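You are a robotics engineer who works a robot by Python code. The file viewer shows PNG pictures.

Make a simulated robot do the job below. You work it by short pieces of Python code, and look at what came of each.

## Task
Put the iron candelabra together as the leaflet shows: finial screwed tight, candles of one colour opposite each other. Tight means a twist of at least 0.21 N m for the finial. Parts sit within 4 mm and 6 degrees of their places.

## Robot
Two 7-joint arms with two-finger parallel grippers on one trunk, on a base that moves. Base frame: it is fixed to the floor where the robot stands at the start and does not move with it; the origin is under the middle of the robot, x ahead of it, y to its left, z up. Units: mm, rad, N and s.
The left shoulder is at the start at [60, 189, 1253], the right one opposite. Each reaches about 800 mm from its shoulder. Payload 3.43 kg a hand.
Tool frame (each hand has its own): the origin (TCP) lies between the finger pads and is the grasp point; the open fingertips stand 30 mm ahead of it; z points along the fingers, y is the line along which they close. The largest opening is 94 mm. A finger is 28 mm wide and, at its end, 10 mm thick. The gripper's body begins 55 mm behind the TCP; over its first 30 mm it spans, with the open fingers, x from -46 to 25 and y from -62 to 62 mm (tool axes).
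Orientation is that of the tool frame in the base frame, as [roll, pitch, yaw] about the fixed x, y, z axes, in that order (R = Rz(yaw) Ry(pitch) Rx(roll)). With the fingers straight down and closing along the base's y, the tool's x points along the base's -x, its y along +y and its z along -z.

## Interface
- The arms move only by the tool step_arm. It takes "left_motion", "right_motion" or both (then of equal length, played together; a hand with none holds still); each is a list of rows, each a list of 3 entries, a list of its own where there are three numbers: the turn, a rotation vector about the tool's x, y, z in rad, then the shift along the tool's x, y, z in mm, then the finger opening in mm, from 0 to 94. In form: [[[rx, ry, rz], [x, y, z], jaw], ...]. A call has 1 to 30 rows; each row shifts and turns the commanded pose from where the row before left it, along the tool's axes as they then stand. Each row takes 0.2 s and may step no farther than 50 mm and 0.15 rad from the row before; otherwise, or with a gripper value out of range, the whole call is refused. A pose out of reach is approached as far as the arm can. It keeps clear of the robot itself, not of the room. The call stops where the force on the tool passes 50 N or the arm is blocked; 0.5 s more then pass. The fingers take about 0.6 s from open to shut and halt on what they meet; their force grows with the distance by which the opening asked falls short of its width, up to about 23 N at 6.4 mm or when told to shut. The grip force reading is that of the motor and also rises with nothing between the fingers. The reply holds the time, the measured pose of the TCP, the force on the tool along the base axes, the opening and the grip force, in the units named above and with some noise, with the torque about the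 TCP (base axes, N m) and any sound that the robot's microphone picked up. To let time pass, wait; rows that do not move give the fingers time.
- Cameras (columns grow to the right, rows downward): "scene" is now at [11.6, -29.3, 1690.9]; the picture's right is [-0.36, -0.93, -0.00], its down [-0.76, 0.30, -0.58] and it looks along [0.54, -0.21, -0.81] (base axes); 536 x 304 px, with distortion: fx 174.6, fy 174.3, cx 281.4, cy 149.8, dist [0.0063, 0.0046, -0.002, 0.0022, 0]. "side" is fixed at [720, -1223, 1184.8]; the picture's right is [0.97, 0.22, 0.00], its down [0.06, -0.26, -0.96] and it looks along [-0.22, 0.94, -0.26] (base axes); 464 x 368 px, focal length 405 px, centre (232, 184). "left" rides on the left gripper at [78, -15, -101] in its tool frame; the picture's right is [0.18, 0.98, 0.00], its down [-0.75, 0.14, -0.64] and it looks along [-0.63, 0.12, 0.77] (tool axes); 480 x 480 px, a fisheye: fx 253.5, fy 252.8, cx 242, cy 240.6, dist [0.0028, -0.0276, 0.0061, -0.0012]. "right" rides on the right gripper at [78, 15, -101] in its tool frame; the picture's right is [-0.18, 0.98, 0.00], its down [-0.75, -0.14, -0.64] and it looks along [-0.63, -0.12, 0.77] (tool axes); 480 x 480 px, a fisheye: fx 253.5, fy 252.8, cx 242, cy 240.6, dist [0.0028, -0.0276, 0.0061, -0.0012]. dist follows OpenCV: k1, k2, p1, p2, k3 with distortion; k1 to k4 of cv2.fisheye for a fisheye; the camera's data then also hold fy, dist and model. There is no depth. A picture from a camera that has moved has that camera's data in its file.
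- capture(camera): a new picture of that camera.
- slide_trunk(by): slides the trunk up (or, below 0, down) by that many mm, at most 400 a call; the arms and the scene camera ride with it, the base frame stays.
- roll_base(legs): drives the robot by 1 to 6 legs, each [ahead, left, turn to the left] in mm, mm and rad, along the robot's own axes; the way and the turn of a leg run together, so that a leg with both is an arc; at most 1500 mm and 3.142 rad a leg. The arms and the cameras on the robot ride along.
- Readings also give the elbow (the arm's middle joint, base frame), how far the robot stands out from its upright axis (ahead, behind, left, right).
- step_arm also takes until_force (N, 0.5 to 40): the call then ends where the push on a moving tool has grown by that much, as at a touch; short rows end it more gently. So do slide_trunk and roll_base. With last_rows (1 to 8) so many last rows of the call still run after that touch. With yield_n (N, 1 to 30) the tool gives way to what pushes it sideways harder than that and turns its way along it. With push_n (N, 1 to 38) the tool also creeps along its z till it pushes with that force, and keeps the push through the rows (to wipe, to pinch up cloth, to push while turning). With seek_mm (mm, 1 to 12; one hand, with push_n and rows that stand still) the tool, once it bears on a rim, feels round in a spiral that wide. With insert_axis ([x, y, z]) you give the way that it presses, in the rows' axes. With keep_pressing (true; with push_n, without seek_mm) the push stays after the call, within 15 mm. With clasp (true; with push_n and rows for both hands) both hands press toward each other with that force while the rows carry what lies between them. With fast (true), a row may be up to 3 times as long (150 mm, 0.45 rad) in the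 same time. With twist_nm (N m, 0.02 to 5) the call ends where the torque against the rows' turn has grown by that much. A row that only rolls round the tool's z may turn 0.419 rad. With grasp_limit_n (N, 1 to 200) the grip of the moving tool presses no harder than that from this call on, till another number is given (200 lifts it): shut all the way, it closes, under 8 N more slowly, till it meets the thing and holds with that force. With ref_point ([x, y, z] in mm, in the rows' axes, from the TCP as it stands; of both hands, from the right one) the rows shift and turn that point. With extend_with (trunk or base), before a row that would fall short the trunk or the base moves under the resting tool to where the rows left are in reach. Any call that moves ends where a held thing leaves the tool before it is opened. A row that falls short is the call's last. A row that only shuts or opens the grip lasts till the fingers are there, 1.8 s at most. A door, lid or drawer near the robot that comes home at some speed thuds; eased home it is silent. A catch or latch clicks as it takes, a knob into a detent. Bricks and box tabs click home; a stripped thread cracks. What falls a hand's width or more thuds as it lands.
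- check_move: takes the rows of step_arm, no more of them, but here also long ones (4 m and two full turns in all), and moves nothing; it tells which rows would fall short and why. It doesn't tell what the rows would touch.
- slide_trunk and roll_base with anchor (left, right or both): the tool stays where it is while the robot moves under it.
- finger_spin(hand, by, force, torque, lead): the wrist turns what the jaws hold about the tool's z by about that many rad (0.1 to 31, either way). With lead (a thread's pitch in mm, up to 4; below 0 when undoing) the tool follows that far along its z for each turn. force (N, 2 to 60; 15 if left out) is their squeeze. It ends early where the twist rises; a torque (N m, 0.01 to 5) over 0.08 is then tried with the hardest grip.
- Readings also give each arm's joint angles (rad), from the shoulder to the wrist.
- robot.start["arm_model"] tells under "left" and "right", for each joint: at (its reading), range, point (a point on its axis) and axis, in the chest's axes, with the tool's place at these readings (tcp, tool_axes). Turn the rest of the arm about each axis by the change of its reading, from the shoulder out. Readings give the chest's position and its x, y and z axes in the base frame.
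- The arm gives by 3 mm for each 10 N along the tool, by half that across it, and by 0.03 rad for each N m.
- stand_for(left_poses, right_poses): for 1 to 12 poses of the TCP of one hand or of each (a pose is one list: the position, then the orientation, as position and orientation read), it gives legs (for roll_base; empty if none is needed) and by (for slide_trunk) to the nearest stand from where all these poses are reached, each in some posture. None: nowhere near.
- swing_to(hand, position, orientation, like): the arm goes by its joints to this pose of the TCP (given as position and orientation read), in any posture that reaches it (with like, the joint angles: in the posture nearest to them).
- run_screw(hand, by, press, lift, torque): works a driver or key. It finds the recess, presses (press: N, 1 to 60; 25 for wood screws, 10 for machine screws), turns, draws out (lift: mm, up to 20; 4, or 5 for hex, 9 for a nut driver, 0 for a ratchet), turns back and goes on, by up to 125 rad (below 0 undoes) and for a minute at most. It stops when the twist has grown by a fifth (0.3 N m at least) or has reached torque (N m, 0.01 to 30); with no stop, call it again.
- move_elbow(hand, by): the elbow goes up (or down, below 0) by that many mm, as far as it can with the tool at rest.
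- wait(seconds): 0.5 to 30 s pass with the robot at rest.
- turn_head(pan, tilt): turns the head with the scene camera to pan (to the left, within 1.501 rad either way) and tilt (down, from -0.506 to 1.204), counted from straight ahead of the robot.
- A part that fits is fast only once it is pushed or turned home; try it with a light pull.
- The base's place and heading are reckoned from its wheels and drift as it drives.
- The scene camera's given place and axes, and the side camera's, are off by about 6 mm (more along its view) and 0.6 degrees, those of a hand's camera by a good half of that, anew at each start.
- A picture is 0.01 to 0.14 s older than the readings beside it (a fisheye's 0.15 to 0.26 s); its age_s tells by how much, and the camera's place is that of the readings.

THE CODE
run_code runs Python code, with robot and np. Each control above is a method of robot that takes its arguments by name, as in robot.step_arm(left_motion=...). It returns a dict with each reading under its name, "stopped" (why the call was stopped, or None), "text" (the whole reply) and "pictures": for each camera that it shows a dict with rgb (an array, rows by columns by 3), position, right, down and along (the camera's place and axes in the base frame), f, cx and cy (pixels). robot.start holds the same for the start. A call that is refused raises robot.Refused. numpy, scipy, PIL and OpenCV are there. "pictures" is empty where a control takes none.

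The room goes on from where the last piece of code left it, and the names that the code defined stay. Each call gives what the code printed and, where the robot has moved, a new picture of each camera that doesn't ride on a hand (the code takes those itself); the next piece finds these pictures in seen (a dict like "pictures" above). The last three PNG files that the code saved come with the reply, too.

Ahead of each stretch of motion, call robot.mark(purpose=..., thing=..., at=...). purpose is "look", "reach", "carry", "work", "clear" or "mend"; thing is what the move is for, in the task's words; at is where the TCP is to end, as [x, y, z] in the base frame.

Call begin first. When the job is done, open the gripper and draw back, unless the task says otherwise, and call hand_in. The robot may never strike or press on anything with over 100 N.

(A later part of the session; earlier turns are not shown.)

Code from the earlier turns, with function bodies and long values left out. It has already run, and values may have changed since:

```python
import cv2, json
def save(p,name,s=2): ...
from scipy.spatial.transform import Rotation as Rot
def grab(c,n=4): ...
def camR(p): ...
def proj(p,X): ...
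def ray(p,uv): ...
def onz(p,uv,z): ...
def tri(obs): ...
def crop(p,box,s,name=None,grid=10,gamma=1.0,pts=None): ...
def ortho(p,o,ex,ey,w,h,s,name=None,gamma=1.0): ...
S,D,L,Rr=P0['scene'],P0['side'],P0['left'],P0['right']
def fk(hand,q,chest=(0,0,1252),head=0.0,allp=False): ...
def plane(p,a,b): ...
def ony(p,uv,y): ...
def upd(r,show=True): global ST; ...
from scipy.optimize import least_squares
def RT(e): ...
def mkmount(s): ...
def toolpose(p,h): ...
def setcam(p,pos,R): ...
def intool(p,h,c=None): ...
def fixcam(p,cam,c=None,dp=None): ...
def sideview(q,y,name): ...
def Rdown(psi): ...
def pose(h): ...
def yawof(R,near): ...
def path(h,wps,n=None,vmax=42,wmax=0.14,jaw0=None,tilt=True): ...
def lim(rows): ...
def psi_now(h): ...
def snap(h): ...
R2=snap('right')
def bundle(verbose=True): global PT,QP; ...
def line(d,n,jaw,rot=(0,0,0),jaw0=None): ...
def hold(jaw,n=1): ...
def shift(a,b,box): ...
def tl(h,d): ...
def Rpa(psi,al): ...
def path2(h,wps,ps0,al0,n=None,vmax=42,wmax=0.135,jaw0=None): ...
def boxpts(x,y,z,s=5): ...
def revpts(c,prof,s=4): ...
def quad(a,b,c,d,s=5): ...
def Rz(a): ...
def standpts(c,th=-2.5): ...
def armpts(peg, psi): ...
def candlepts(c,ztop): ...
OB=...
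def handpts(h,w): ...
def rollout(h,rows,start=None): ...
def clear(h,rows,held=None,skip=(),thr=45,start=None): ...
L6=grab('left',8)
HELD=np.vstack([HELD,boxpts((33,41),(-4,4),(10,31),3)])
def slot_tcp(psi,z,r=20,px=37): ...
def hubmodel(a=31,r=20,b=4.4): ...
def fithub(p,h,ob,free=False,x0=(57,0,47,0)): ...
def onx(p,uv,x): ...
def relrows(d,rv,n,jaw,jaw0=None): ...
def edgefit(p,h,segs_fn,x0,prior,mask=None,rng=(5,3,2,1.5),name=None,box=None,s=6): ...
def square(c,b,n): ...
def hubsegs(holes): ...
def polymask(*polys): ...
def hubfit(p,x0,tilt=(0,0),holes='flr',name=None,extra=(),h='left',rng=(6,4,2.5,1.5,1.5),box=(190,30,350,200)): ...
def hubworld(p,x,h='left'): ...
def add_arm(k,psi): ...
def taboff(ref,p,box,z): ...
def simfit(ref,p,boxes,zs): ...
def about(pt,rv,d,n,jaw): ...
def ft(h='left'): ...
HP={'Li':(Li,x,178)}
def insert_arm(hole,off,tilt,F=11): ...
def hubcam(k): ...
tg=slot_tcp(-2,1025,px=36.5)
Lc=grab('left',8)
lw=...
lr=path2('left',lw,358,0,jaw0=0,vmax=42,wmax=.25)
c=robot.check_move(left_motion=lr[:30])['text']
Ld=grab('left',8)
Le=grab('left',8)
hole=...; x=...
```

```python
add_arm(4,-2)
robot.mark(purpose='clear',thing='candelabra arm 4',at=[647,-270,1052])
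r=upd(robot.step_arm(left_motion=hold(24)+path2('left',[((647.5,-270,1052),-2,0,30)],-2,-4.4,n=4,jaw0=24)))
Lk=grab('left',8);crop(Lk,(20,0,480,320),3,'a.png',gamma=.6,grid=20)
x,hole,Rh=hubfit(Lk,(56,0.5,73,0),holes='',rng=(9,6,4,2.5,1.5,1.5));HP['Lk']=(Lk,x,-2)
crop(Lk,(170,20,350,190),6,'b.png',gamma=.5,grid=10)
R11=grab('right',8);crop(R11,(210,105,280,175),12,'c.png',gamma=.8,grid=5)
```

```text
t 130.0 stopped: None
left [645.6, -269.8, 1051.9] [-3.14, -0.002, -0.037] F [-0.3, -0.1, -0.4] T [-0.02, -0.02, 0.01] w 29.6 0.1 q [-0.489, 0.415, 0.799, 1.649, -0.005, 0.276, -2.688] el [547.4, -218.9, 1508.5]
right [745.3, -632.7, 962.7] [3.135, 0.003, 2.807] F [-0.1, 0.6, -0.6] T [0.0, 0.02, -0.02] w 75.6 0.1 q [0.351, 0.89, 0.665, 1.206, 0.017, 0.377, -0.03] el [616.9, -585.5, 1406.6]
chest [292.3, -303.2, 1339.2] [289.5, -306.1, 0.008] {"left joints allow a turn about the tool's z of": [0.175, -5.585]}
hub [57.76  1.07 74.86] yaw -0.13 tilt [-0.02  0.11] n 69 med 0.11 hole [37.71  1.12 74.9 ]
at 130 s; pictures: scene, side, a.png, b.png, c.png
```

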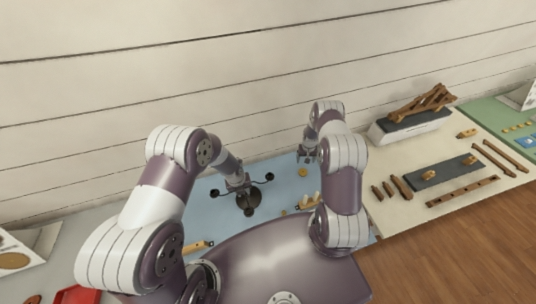

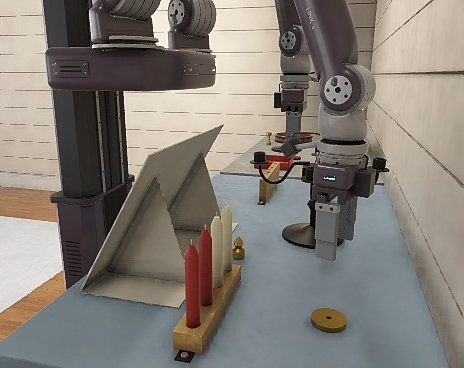

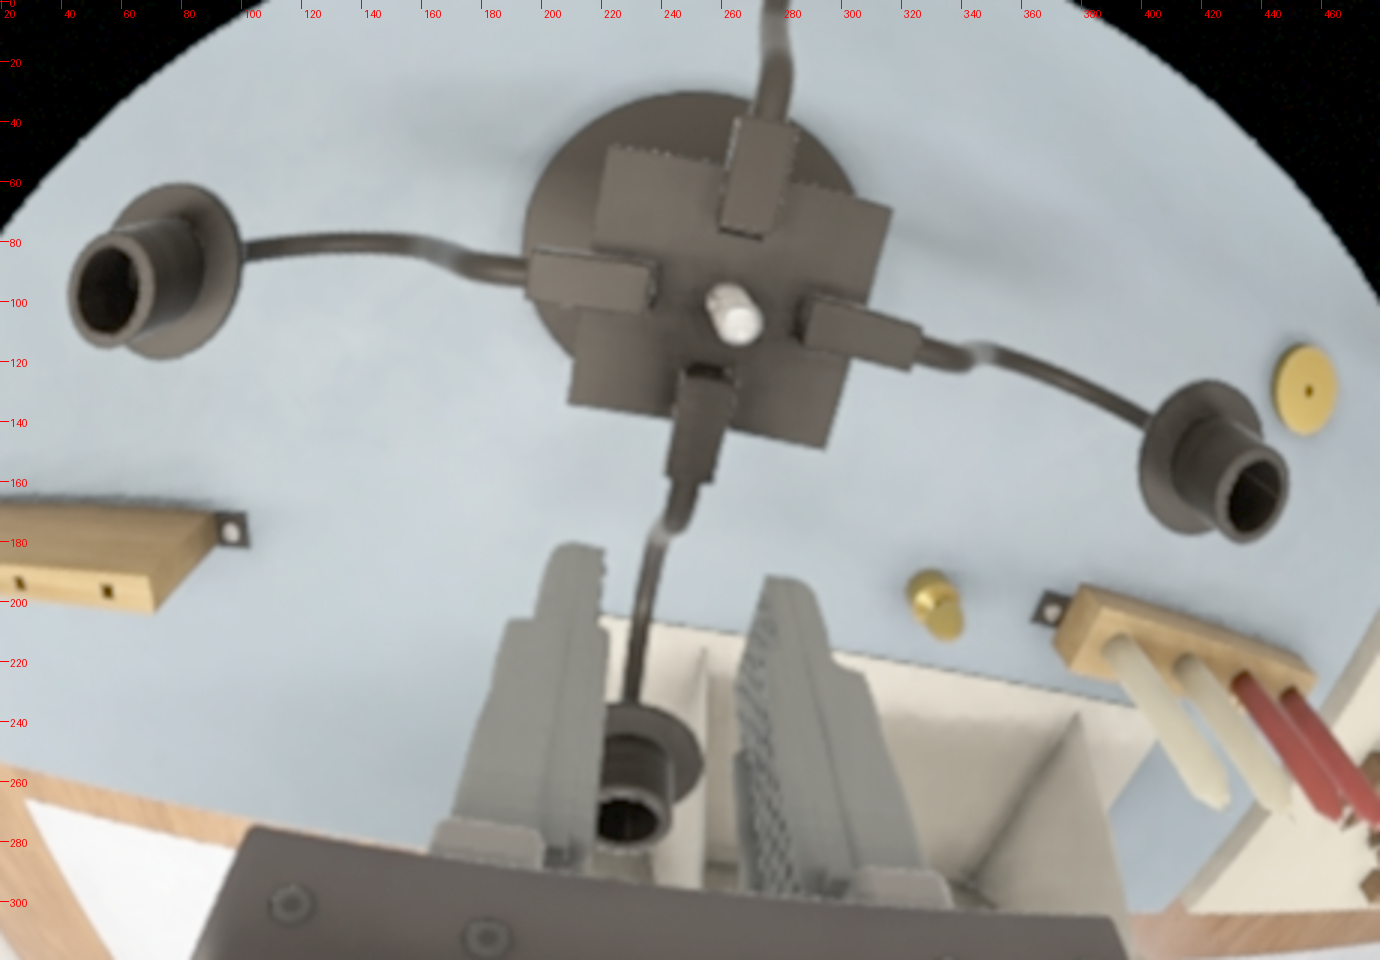

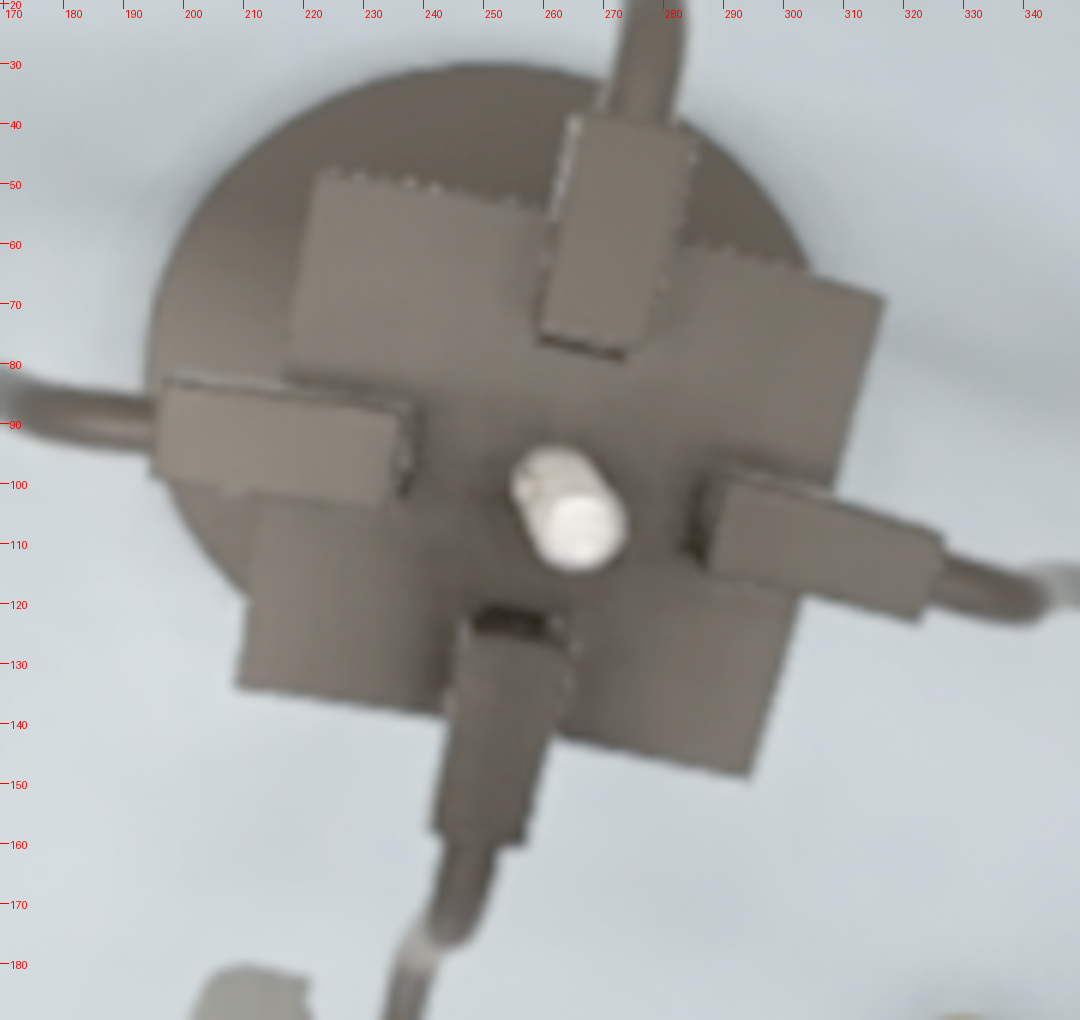

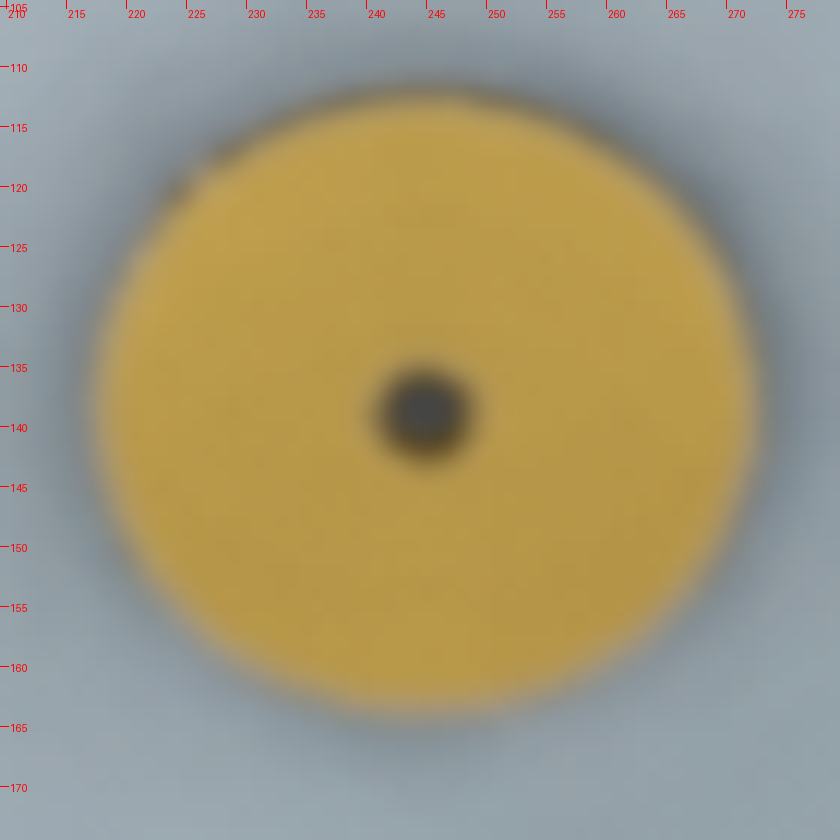

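```python
def circ(r,n=48,z=0):
    a=np.linspace(0,2*np.pi,n,endpoint=False);return np.c_[r*np.cos(a),r*np.sin(a),np.full(n,z)],np.c_[-np.sin(a),np.cos(a),np.zeros(n)]
q=intool(R11,'right');dc=onz(q,(244.9,138.9),154);print('plate',dc,'dia',np.linalg.norm(onz(q,(217,139.5),154)-onz(q,(272.7,137.5),154)))
Dq=fixcam(D,'side');print('thick',ony(Dq,(328.3,327.5),-658.5)[2],ony(Dq,(328.8,332),-658.5)[2])
lw=[((610,-150,1100),45,30),((540,70,1110),112,30)]
lr=path('left',lw,n=18);rr=hold(76,10)+line((dc[0],dc[1],120),8,76)
clear('left',lr);clear('right',rr);c=robot.check_move(left_motion=lr,right_motion=rr)['text'];print(c,lim(lr))
if c.startswith('every'):
    robot.mark(purpose='reach',thing='brass plate',at=[745.6,-629.6,833])
    r=upd(robot.step_arm(left_motion=lr,right_motion=rr))
    R12=grab('right',6);crop(R12,(150,110,350,280),6,'a.png',gamma=.8)
    D9=grab('side',6);crop(D9,(290,260,380,350),10,'b.png',gamma=.8)
```

```text
plate [  2.37207796   1.98421437 154.        ] dia 56.62884603411086
thick 808.519310939975 800.784625527344
clear left {('fing', 'in4'): (42, 1)}
clear right {('fing', 'table'): (11, 18)}
every row is in reach (18, np.float64(0.123), np.float64(26.5))
t 134.6 stopped: None
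left [537.8, 70.4, 1108.7] [-3.136, -0.001, 1.953] F [-0.2, -0.4, -0.3] T [0.01, 0.03, 0.06] w 29.6 0.1 q [0.77, 0.108, 0.798, 1.986, -0.002, 0.255, -1.96] el [464.6, 0.5, 1571.2]
right [742.7, -628.1, 843.1] [3.135, 0.002, 2.807] F [0.2, -0.9, 0.2] T [0.01, 0.0, 0.0] w 75.6 0.0 q [0.346, 1.323, 0.586, 0.904, 0.019, 0.326, -0.026] el [624.7, -589.2, 1295.0]
chest [293.0, -300.3, 1338.4] [289.5, -306.1, 0.008] {"left joints allow a turn about the tool's z of": [1.047, -4.887], "right joints allow a turn about the tool's z of": [2.967, -2.967]}
at 135 s; pictures: scene, side, a.png, b.png
```

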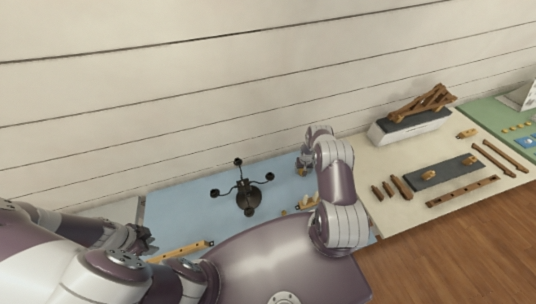

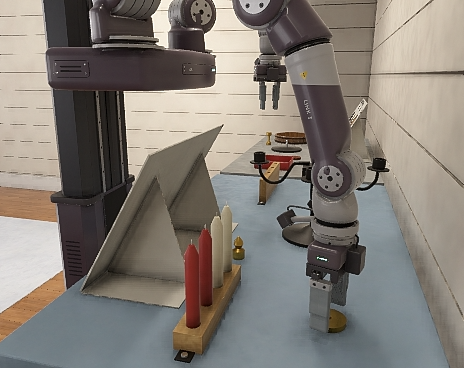

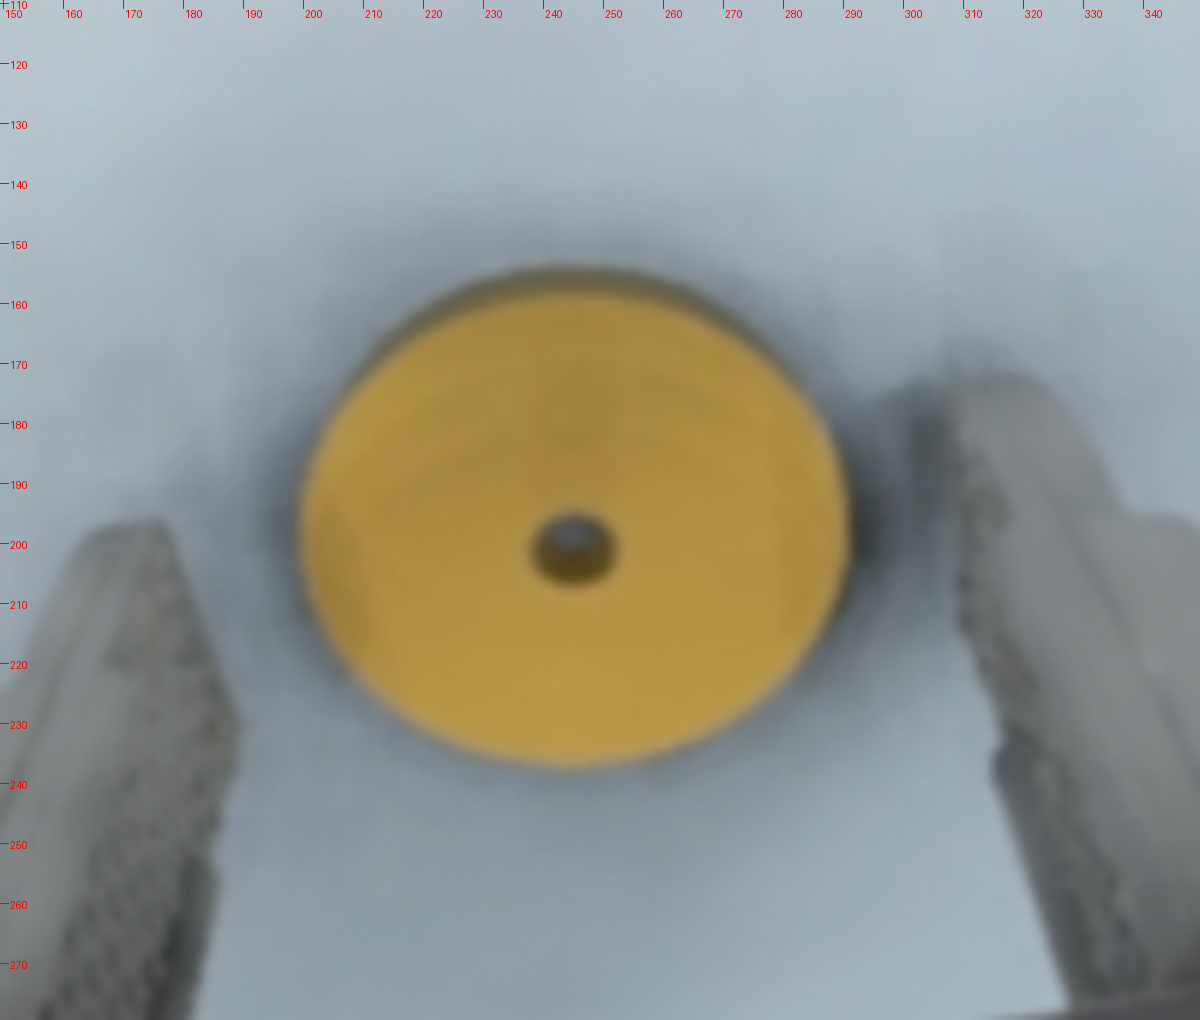

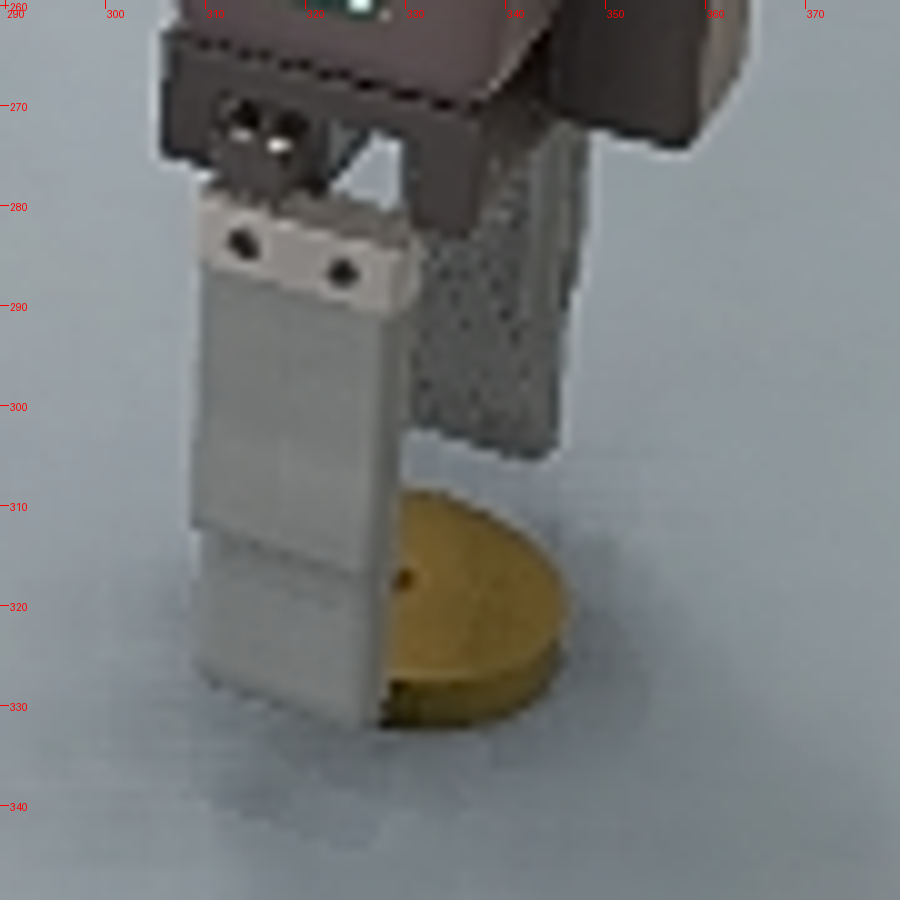

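```python
def discfit(p,x0,r=28.3,h='right',mask=None,name=None,box=(150,110,350,280)):
    # yellow against the rest: use a colour index picture
    a=p['rgb'].astype(float);c=np.clip((a[...,0]-a[...,2])*1.5+60,0,255);pp=dict(p);pp['rgb']=np.dstack([c,c,c]).astype(np.uint8)
    X,T=circ(r,60)
    x,n,e=edgefit(pp,h,lambda x:(X+x[:3],T,-np.ones(60)),x0,lambda x:np.zeros(0),mask,rng=(8,4,2,1.5))
    if name: crop(p,box,6,name,gamma=.8,pts=proj(intool(p,h),X+x[:3]))
    return x,n,e
for rr_ in(28,28.5,29):
    a=discfit(R11,(2.4,2,154),rr_);b=discfit(R12,(-1,0,34),rr_,name='a.png');print(rr_,a,b,a[0][2]-b[0][2])
q=intool(R12,'right');print([onz(q,(245.1,201),z).round(1) for z in(33,34,35,36)])
```

```text
28 (array([  3.01407071,   2.17267446, 151.51604459]), np.int64(60), np.float64(0.022604356211096938)) (array([-0.88662976,  0.09274493, 33.55900649]), np.int64(60), np.float64(0.013391573041505796)) 117.95703809989263
28.5 (array([  1.75066257,   1.96142825, 155.81406975]), np.int64(60), np.float64(0.019684811608038998)) (array([-2.29206891, -0.12537386, 35.94298107]), np.int64(60), np.float64(0.017942797932202867)) 119.8710886804105
29 (array([  0.37733192,   1.81620361, 160.45859044]), np.int64(60), np.float64(0.022604281355766684)) (array([-3.67356647, -0.35438886, 38.30132659]), np.int64(60), np.float64(0.019906523625021016)) 122.15726385496302
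[array([-0.3,  0.1, 33. ]), array([-0.8, -0. , 34. ]), array([-1.4, -0.1, 35. ]), array([-2. , -0.2, 36. ])]
at 135 s; pictures: a.png
```

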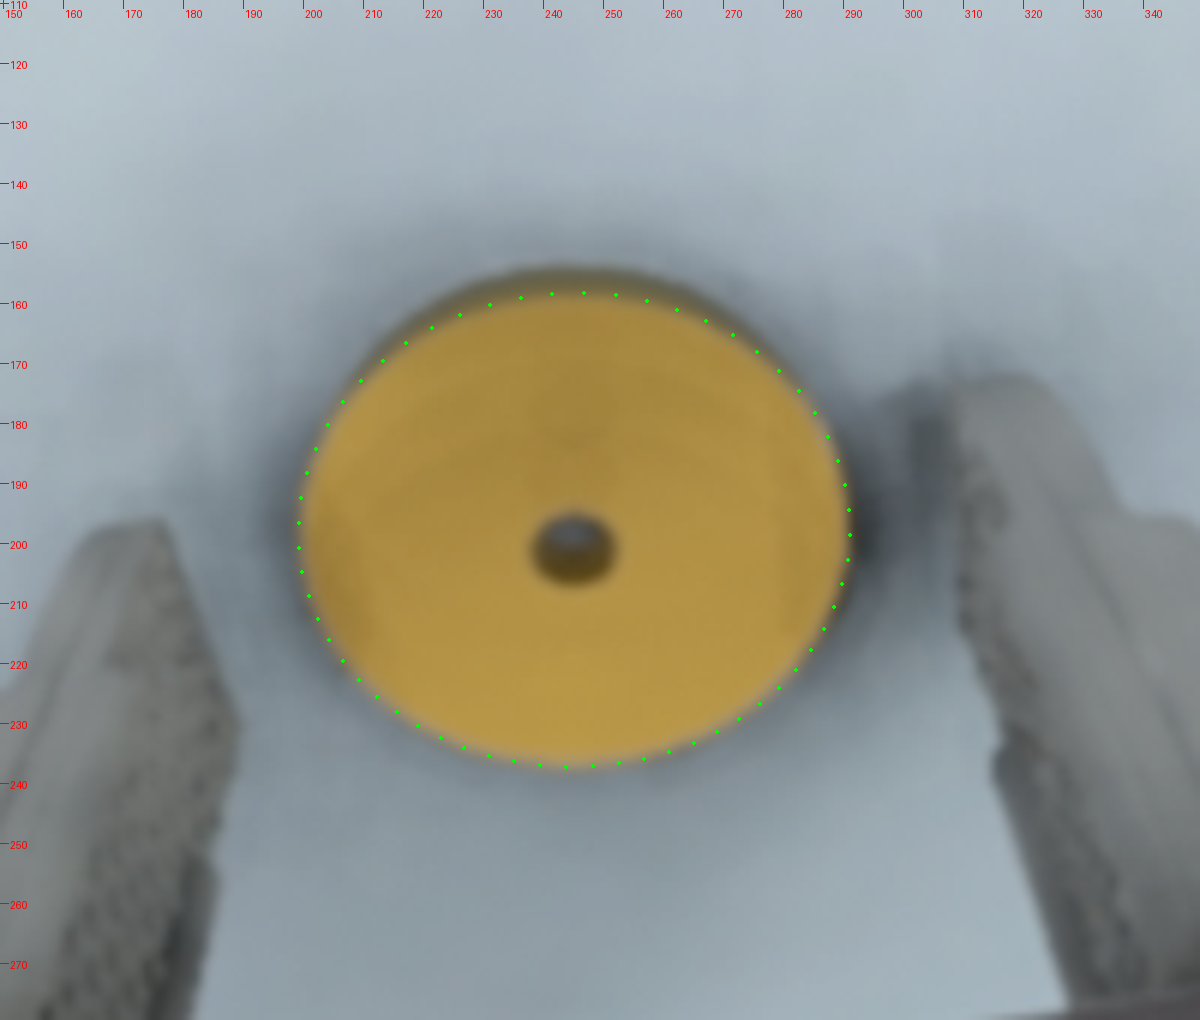

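```python
r=upd(robot.step_arm(right_motion=[[[0,0,0],[-1.0,0,5],70],[[0,0,0],[-0.5,0,4],66],[[0,0,0],[0,0,2.3],66]],until_force=6))
r=upd(robot.step_arm(right_motion=hold(0)))
R13=grab('right',6);print(discfit(R13,(0,0,23.5),28.3,name='a.png'))
```

```text
t 135.6 stopped: None
left [538.6, 69.8, 1108.9] [-3.136, -0.001, 1.953] F [0.4, -0.3, 0.5] T [-0.04, 0.0, 0.01] w 29.6 0.0 q [0.77, 0.108, 0.799, 1.986, -0.002, 0.251, -1.96] el [466.0, 0.7, 1567.7]
right [743.6, -628.8, 832.4] [3.135, 0.0, 2.807] F [-0.2, -0.7, -0.2] T [0.0, 0.02, 0.01] w 65.5 0.1 q [0.344, 1.377, 0.562, 0.862, 0.016, 0.339, -0.021] el [626.1, -589.5, 1285.5]
chest [293.0, -300.3, 1338.4] [289.5, -306.1, 0.008] {"right joints allow a turn about the tool's z of": [2.967, -2.967]}
t 137.0 stopped: None
left [538.5, 69.9, 1108.9] [-3.136, -0.001, 1.953] F [-0.1, 0.5, -0.5] T [0.02, -0.01, -0.02] w 29.6 0.0 q [0.77, 0.108, 0.799, 1.986, -0.002, 0.251, -1.96] el [466.0, 0.7, 1567.7]
right [744.9, -628.1, 829.9] [3.137, 0.002, 2.807] F [-0.4, 0.2, 0.3] T [0.04, 0.02, -0.02] w 55.8 22.8 q [0.344, 1.377, 0.562, 0.86, 0.014, 0.339, -0.021] el [626.1, -589.5, 1285.5]
chest [292.9, -300.3, 1338.4] [289.5, -306.1, 0.008] {'left_mean force': [0.13, -0.2, -0.16], 'right_mean force': [-0.09, -0.13, 0.25], "right joints allow a turn about the tool's z of": [2.967, -2.967]}
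(array([ 0.18111494, -0.28631225, 24.29139608]), np.int64(60), np.float64(0.20646024146880748))
at 137 s; pictures: scene, side, a.png
```

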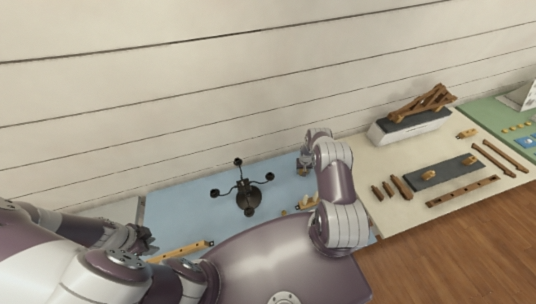

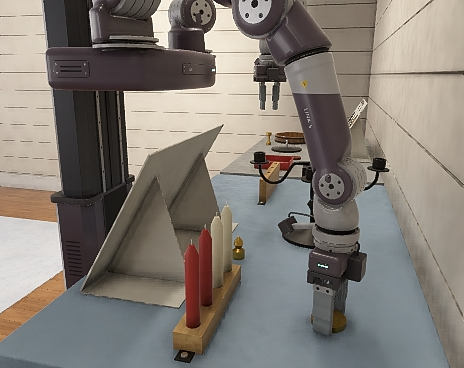

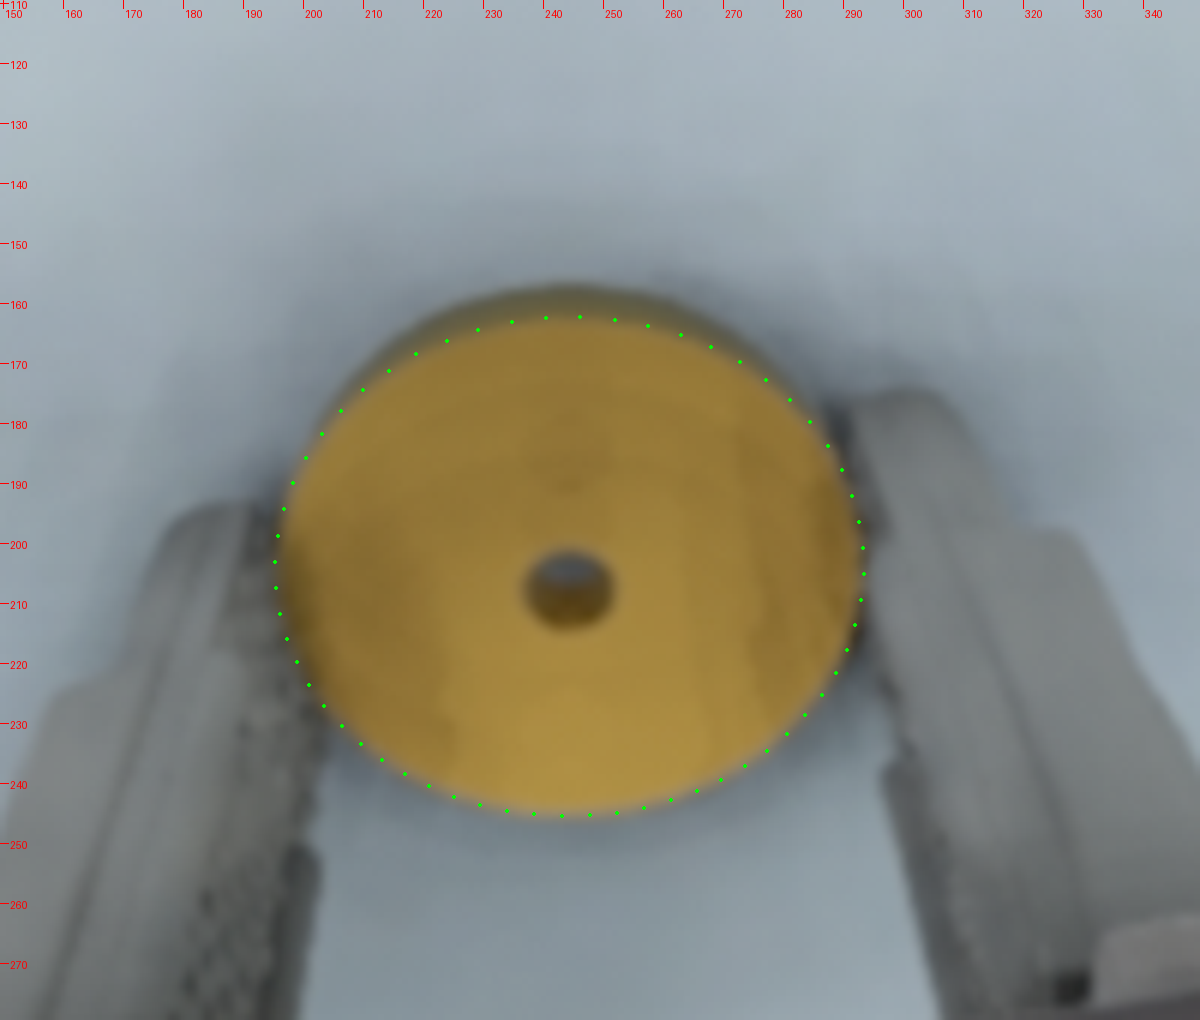

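```python
SC=np.array([703.6,-272.9]);OB['stand']=standpts(SC,-2)
for k,ps in((1,268),(2,178),(3,88),(4,-2)): add_arm(k,ps);OB['in%d'%k][:,2]+=np.linalg.norm(OB['in%d'%k][:,:2]-SC,axis=1)*.045
HD=revpts((0,0),[(0,31),(28,31),(28,23)])
rw=[((744,-622,900),163,0),((735,-530,1050),185,0),((706,-300,1085),220,0),((703.6,-272.9,1049),223,0)]
rr=path('right',rw,jaw0=0,vmax=36);print(lim(rr));clear('right',[[a,b,56] for a,b,c in rr],held=HD);c=robot.check_move(right_motion=rr)['text'];print(c)
if c.startswith('every'):
    robot.mark(purpose='carry',thing='brass plate',at=[703.6,-272.9,1016])
    r=upd(robot.step_arm(right_motion=rr))
    R14=grab('right',8);print(discfit(R14,(0.9,0,23),28));crop(R14,(130,80,370,280),5,'a.png',gamma=.55)
    D10=grab('side',8);crop(D10,(270,115,360,195),11,'b.png',gamma=.7)
```

```text
(17, np.float64(0.108), np.float64(35.1))
clear right {('fing', 'table'): (11, 1), ('held', 'table'): (10, 1), ('fing', 'in3'): (34, 17), ('held', 'in3'): (33, 17), ('fing', 'stand'): (26, 17), ('held', 'stand'): (8, 17), ('fing', 'in1'): (34, 17), ('fing', 'in4'): (34, 17), ('held', 'in1'): (33, 17), ('held', 'in2'): (33, 17), ('held', 'in4'): (33, 17), ('fing', 'in2'): (34, 17)}
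every row is in reach
t 141.4 stopped: None
left [540.1, 71.6, 1107.8] [-3.136, 0.001, 1.953] F [-0.3, -0.4, 0.0] T [0.01, 0.0, -0.01] w 29.6 0.1 q [0.768, 0.108, 0.799, 1.986, -0.003, 0.253, -1.958] el [466.0, 0.7, 1567.7]
right [701.7, -274.4, 1050.7] [3.14, 0.002, -2.389] F [0.5, 0.5, -1.6] T [0.01, 0.0, -0.01] w 55.6 22.8 q [-0.548, 0.63, 0.646, 1.386, 0.003, 0.476, -0.202] el [567.9, -358.9, 1481.2]
chest [292.3, -301.4, 1339.4] [289.5, -306.1, 0.008] {"right joints allow a turn about the tool's z of": [3.142, -2.793]}
(array([ 0.54170789, -0.24303524, 23.82848064]), np.int64(60), np.float64(0.21577235562859337))
at 141 s; pictures: scene, side, a.png, b.png
```

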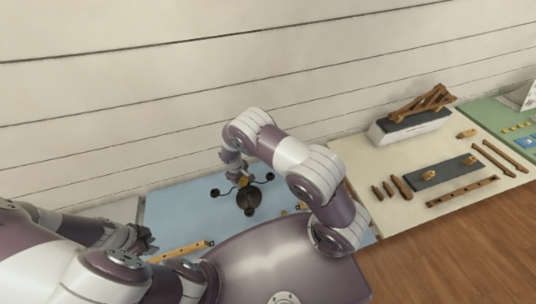

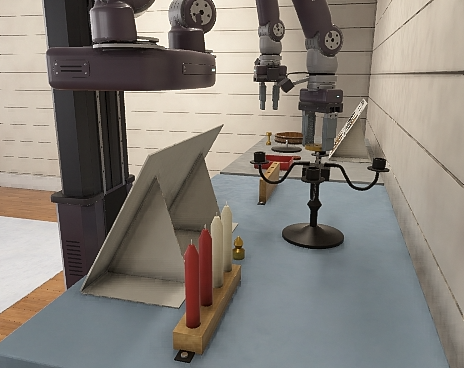

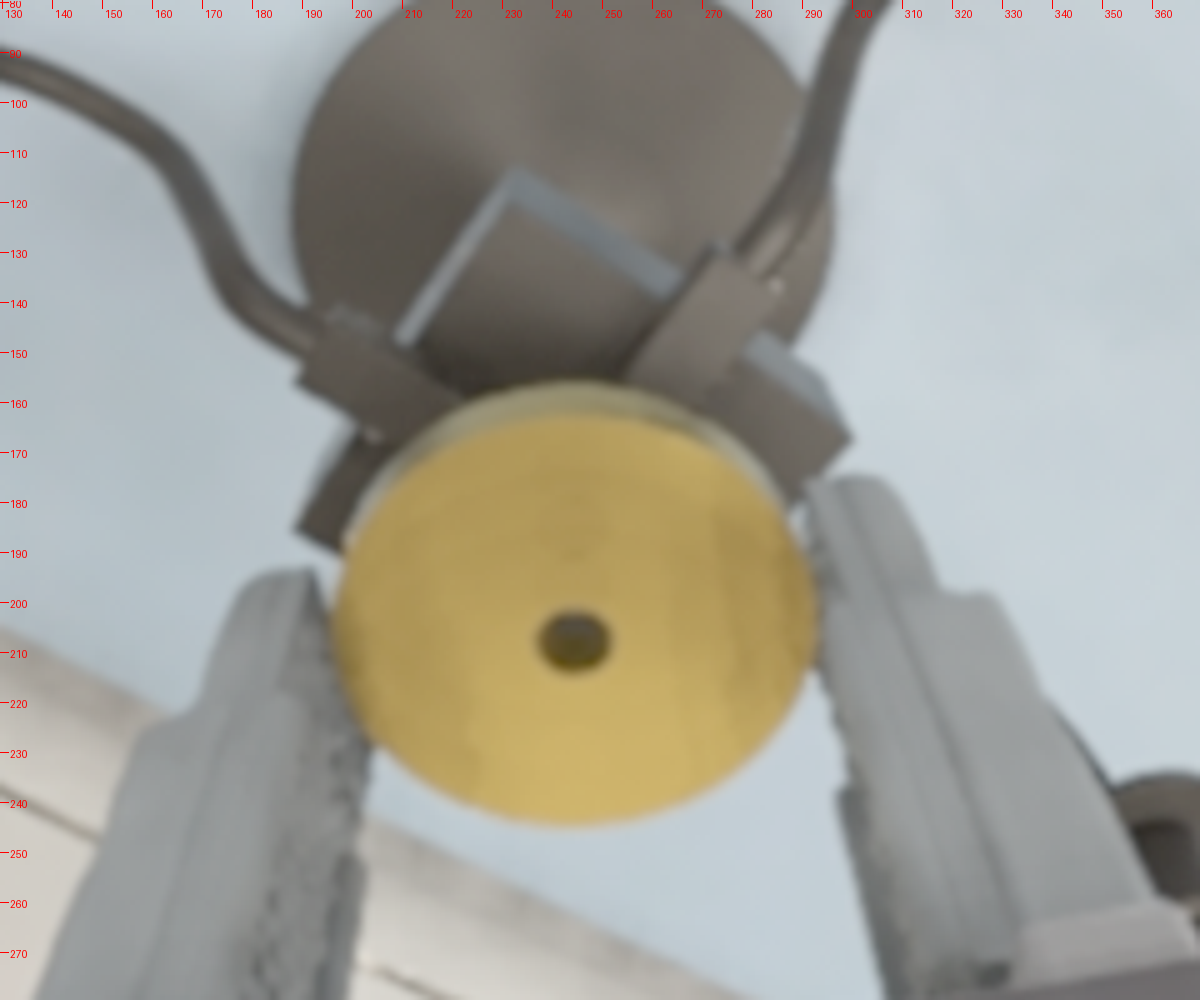

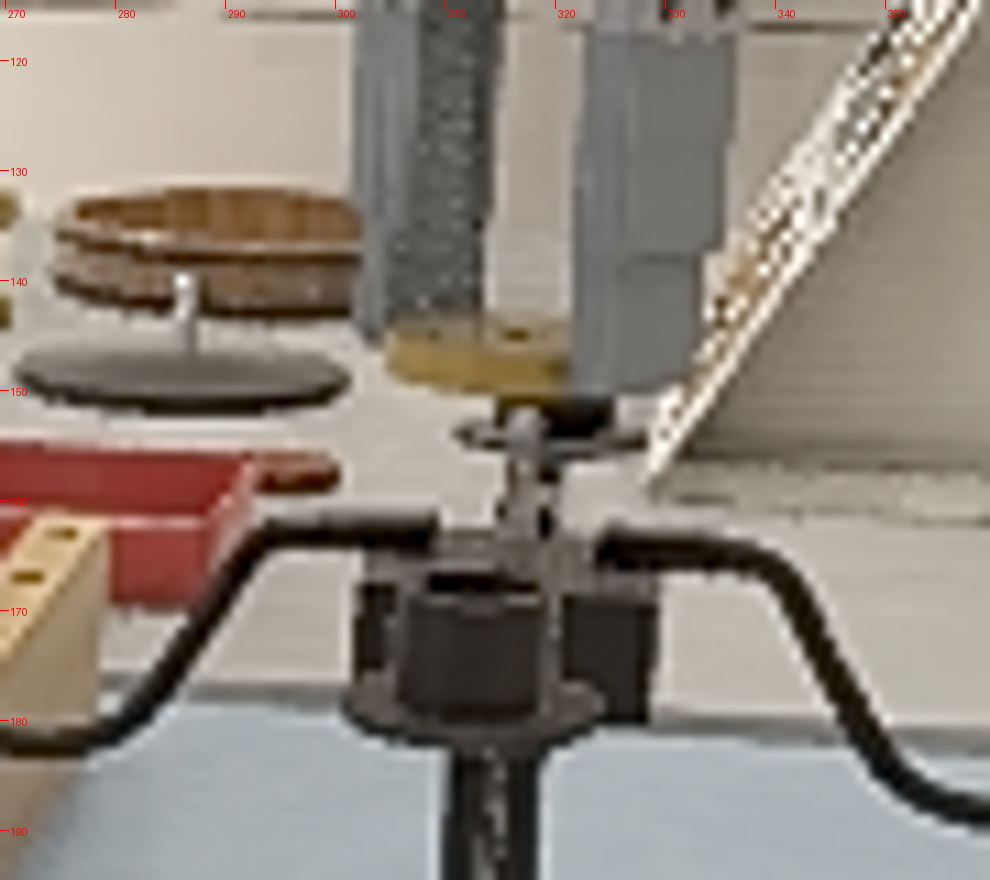

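```python
def hub45(p,x0,name=None,maskpolys=None,box=(160,80,330,230)):
    X,T=square((0,0),31,40)
    def fn(x):
        R=Rot.from_rotvec([x[4],x[5],x[3]]);return R.apply(X)+x[:3],R.apply(T),np.zeros(len(X))
    return edgefit(p,'right',fn,np.r_[x0,0,0],lambda x:x[4:6]/.003,polymask(*maskpolys),rng=(2.5,2,1.5,1.5),name=name,box=box,s=7)
def pnp45(p,uvs,a=31):
    q=intool(p,'right');M=np.array([[a,-a,0],[a,a,0],[-a,-a,0]],float)
    f=lambda x:(proj(q,Rot.from_rotvec([0,0,x[3]]).apply(M)+x[:3])-np.array(uvs)).ravel()
    s=least_squares(f,[0,0,70,np.pi/4]);return s.x,s.fun.round(2)
x,e=pnp45(R14,[(233.3,120.5),(300.2,167),(188.3,185)]);print(x,np.degrees(x[3]),e)
cv=cv2.ellipse2Poly((244,201),(52,48),0,0,360,10)
mp=[cv.tolist(),[(185,150),(196,137),(212,146),(226,160),(206,172)],[(252,152),(272,125),(290,135),(272,163)],[(150,192),(340,172),(340,300),(150,300)]]
x2,n,e=hub45(R14,x,'a.png',mp);print(x2.round(3),np.degrees(x2[3]),n,e)
# the same camera on the bare hub, earlier, as a check of the stud's top
xh,_,Rh_=hubfit(R2,(0,1.5,88.7,0),holes='lrf',h='right')
print(onz(intool(R2,'right'),(246.2,182.5),xh[2]-31.5))
```

```text
[-3.83899061 -1.1423459  78.37135043  0.7969802 ] 45.663602100186814 [-0.48 -0.23  0.12  0.44  0.4  -0.21]
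[-2.519 -1.229 75.736  0.788  0.    -0.001] 45.151225274662515 62 0.23625729005188445
hub [-0.52  1.32 90.4 ] yaw 0.39 tilt [-0.15 -0.  ] n 145 med 0.25 hole [-20.57   1.19  90.4 ]
[-0.81918077  1.0886406  58.89814642]
at 141 s; pictures: a.png
```

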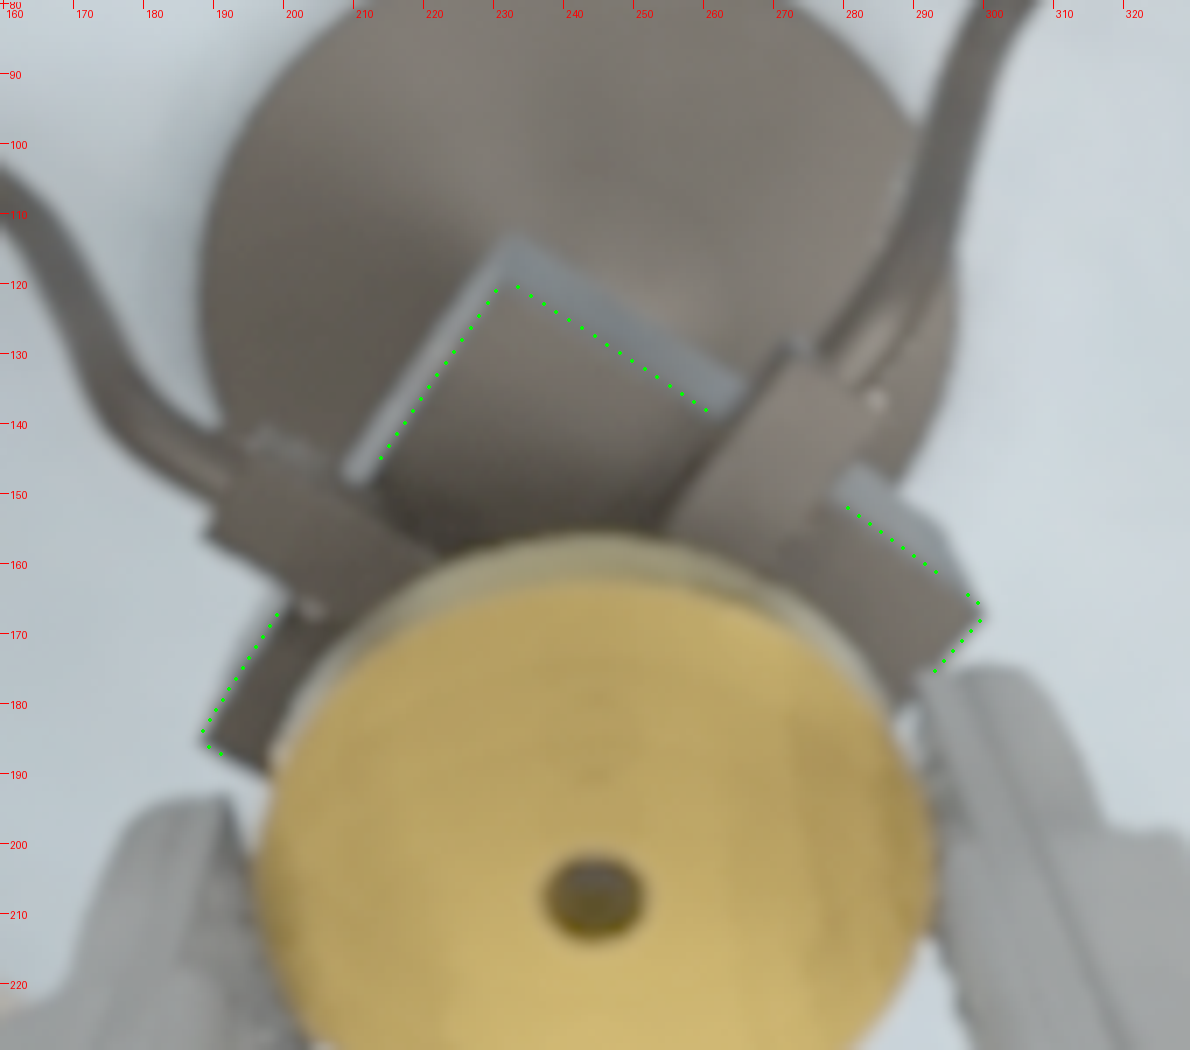

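```python
r=upd(robot.step_arm(right_motion=[[[0,0,0],[-2.5,-0.9,5],0],[[0,0,0],[0,0,4.5],0]]))
R15=grab('right',10);D11=grab('side',10)
x2,n,e=hub45(R15,np.r_[0,-.3,66,np.pi/4],'a.png',mp);print(x2.round(3),np.degrees(x2[3]),n,e)
print(discfit(R15,(0.9,0,23),28))
crop(R15,(228,192,260,224),25,'b.png',gamma=.7,grid=5)
crop(D11,(295,135,340,175),20,'c.png',gamma=.7,grid=5)
```

```text
t 142.3 stopped: None
left [540.0, 71.6, 1107.9] [-3.136, 0.001, 1.953] F [-0.4, 1.2, -0.8] T [-0.05, 0.01, 0.0] w 29.6 0.0 q [0.768, 0.108, 0.799, 1.986, -0.003, 0.251, -1.958] el [466.0, 0.7, 1567.7]
right [705.1, -272.3, 1041.4] [-3.141, 0.002, -2.389] F [-0.8, 0.2, -1.4] T [-0.04, -0.01, -0.03] w 55.6 23.0 q [-0.548, 0.663, 0.646, 1.361, 0.002, 0.469, -0.202] el [573.4, -353.7, 1472.8]
chest [292.3, -301.3, 1339.4] [289.6, -306.1, 0.008] {"right joints allow a turn about the tool's z of": [3.142, -2.793]}
[ 0.073  0.368 66.036  0.787 -0.    -0.   ] 45.107401324279614 60 0.2245137586237245
(array([ 0.62533161, -0.2420905 , 23.71654682]), np.int64(60), np.float64(0.23859012634397148))
at 142 s; pictures: scene, side, a.png, b.png, c.png
```

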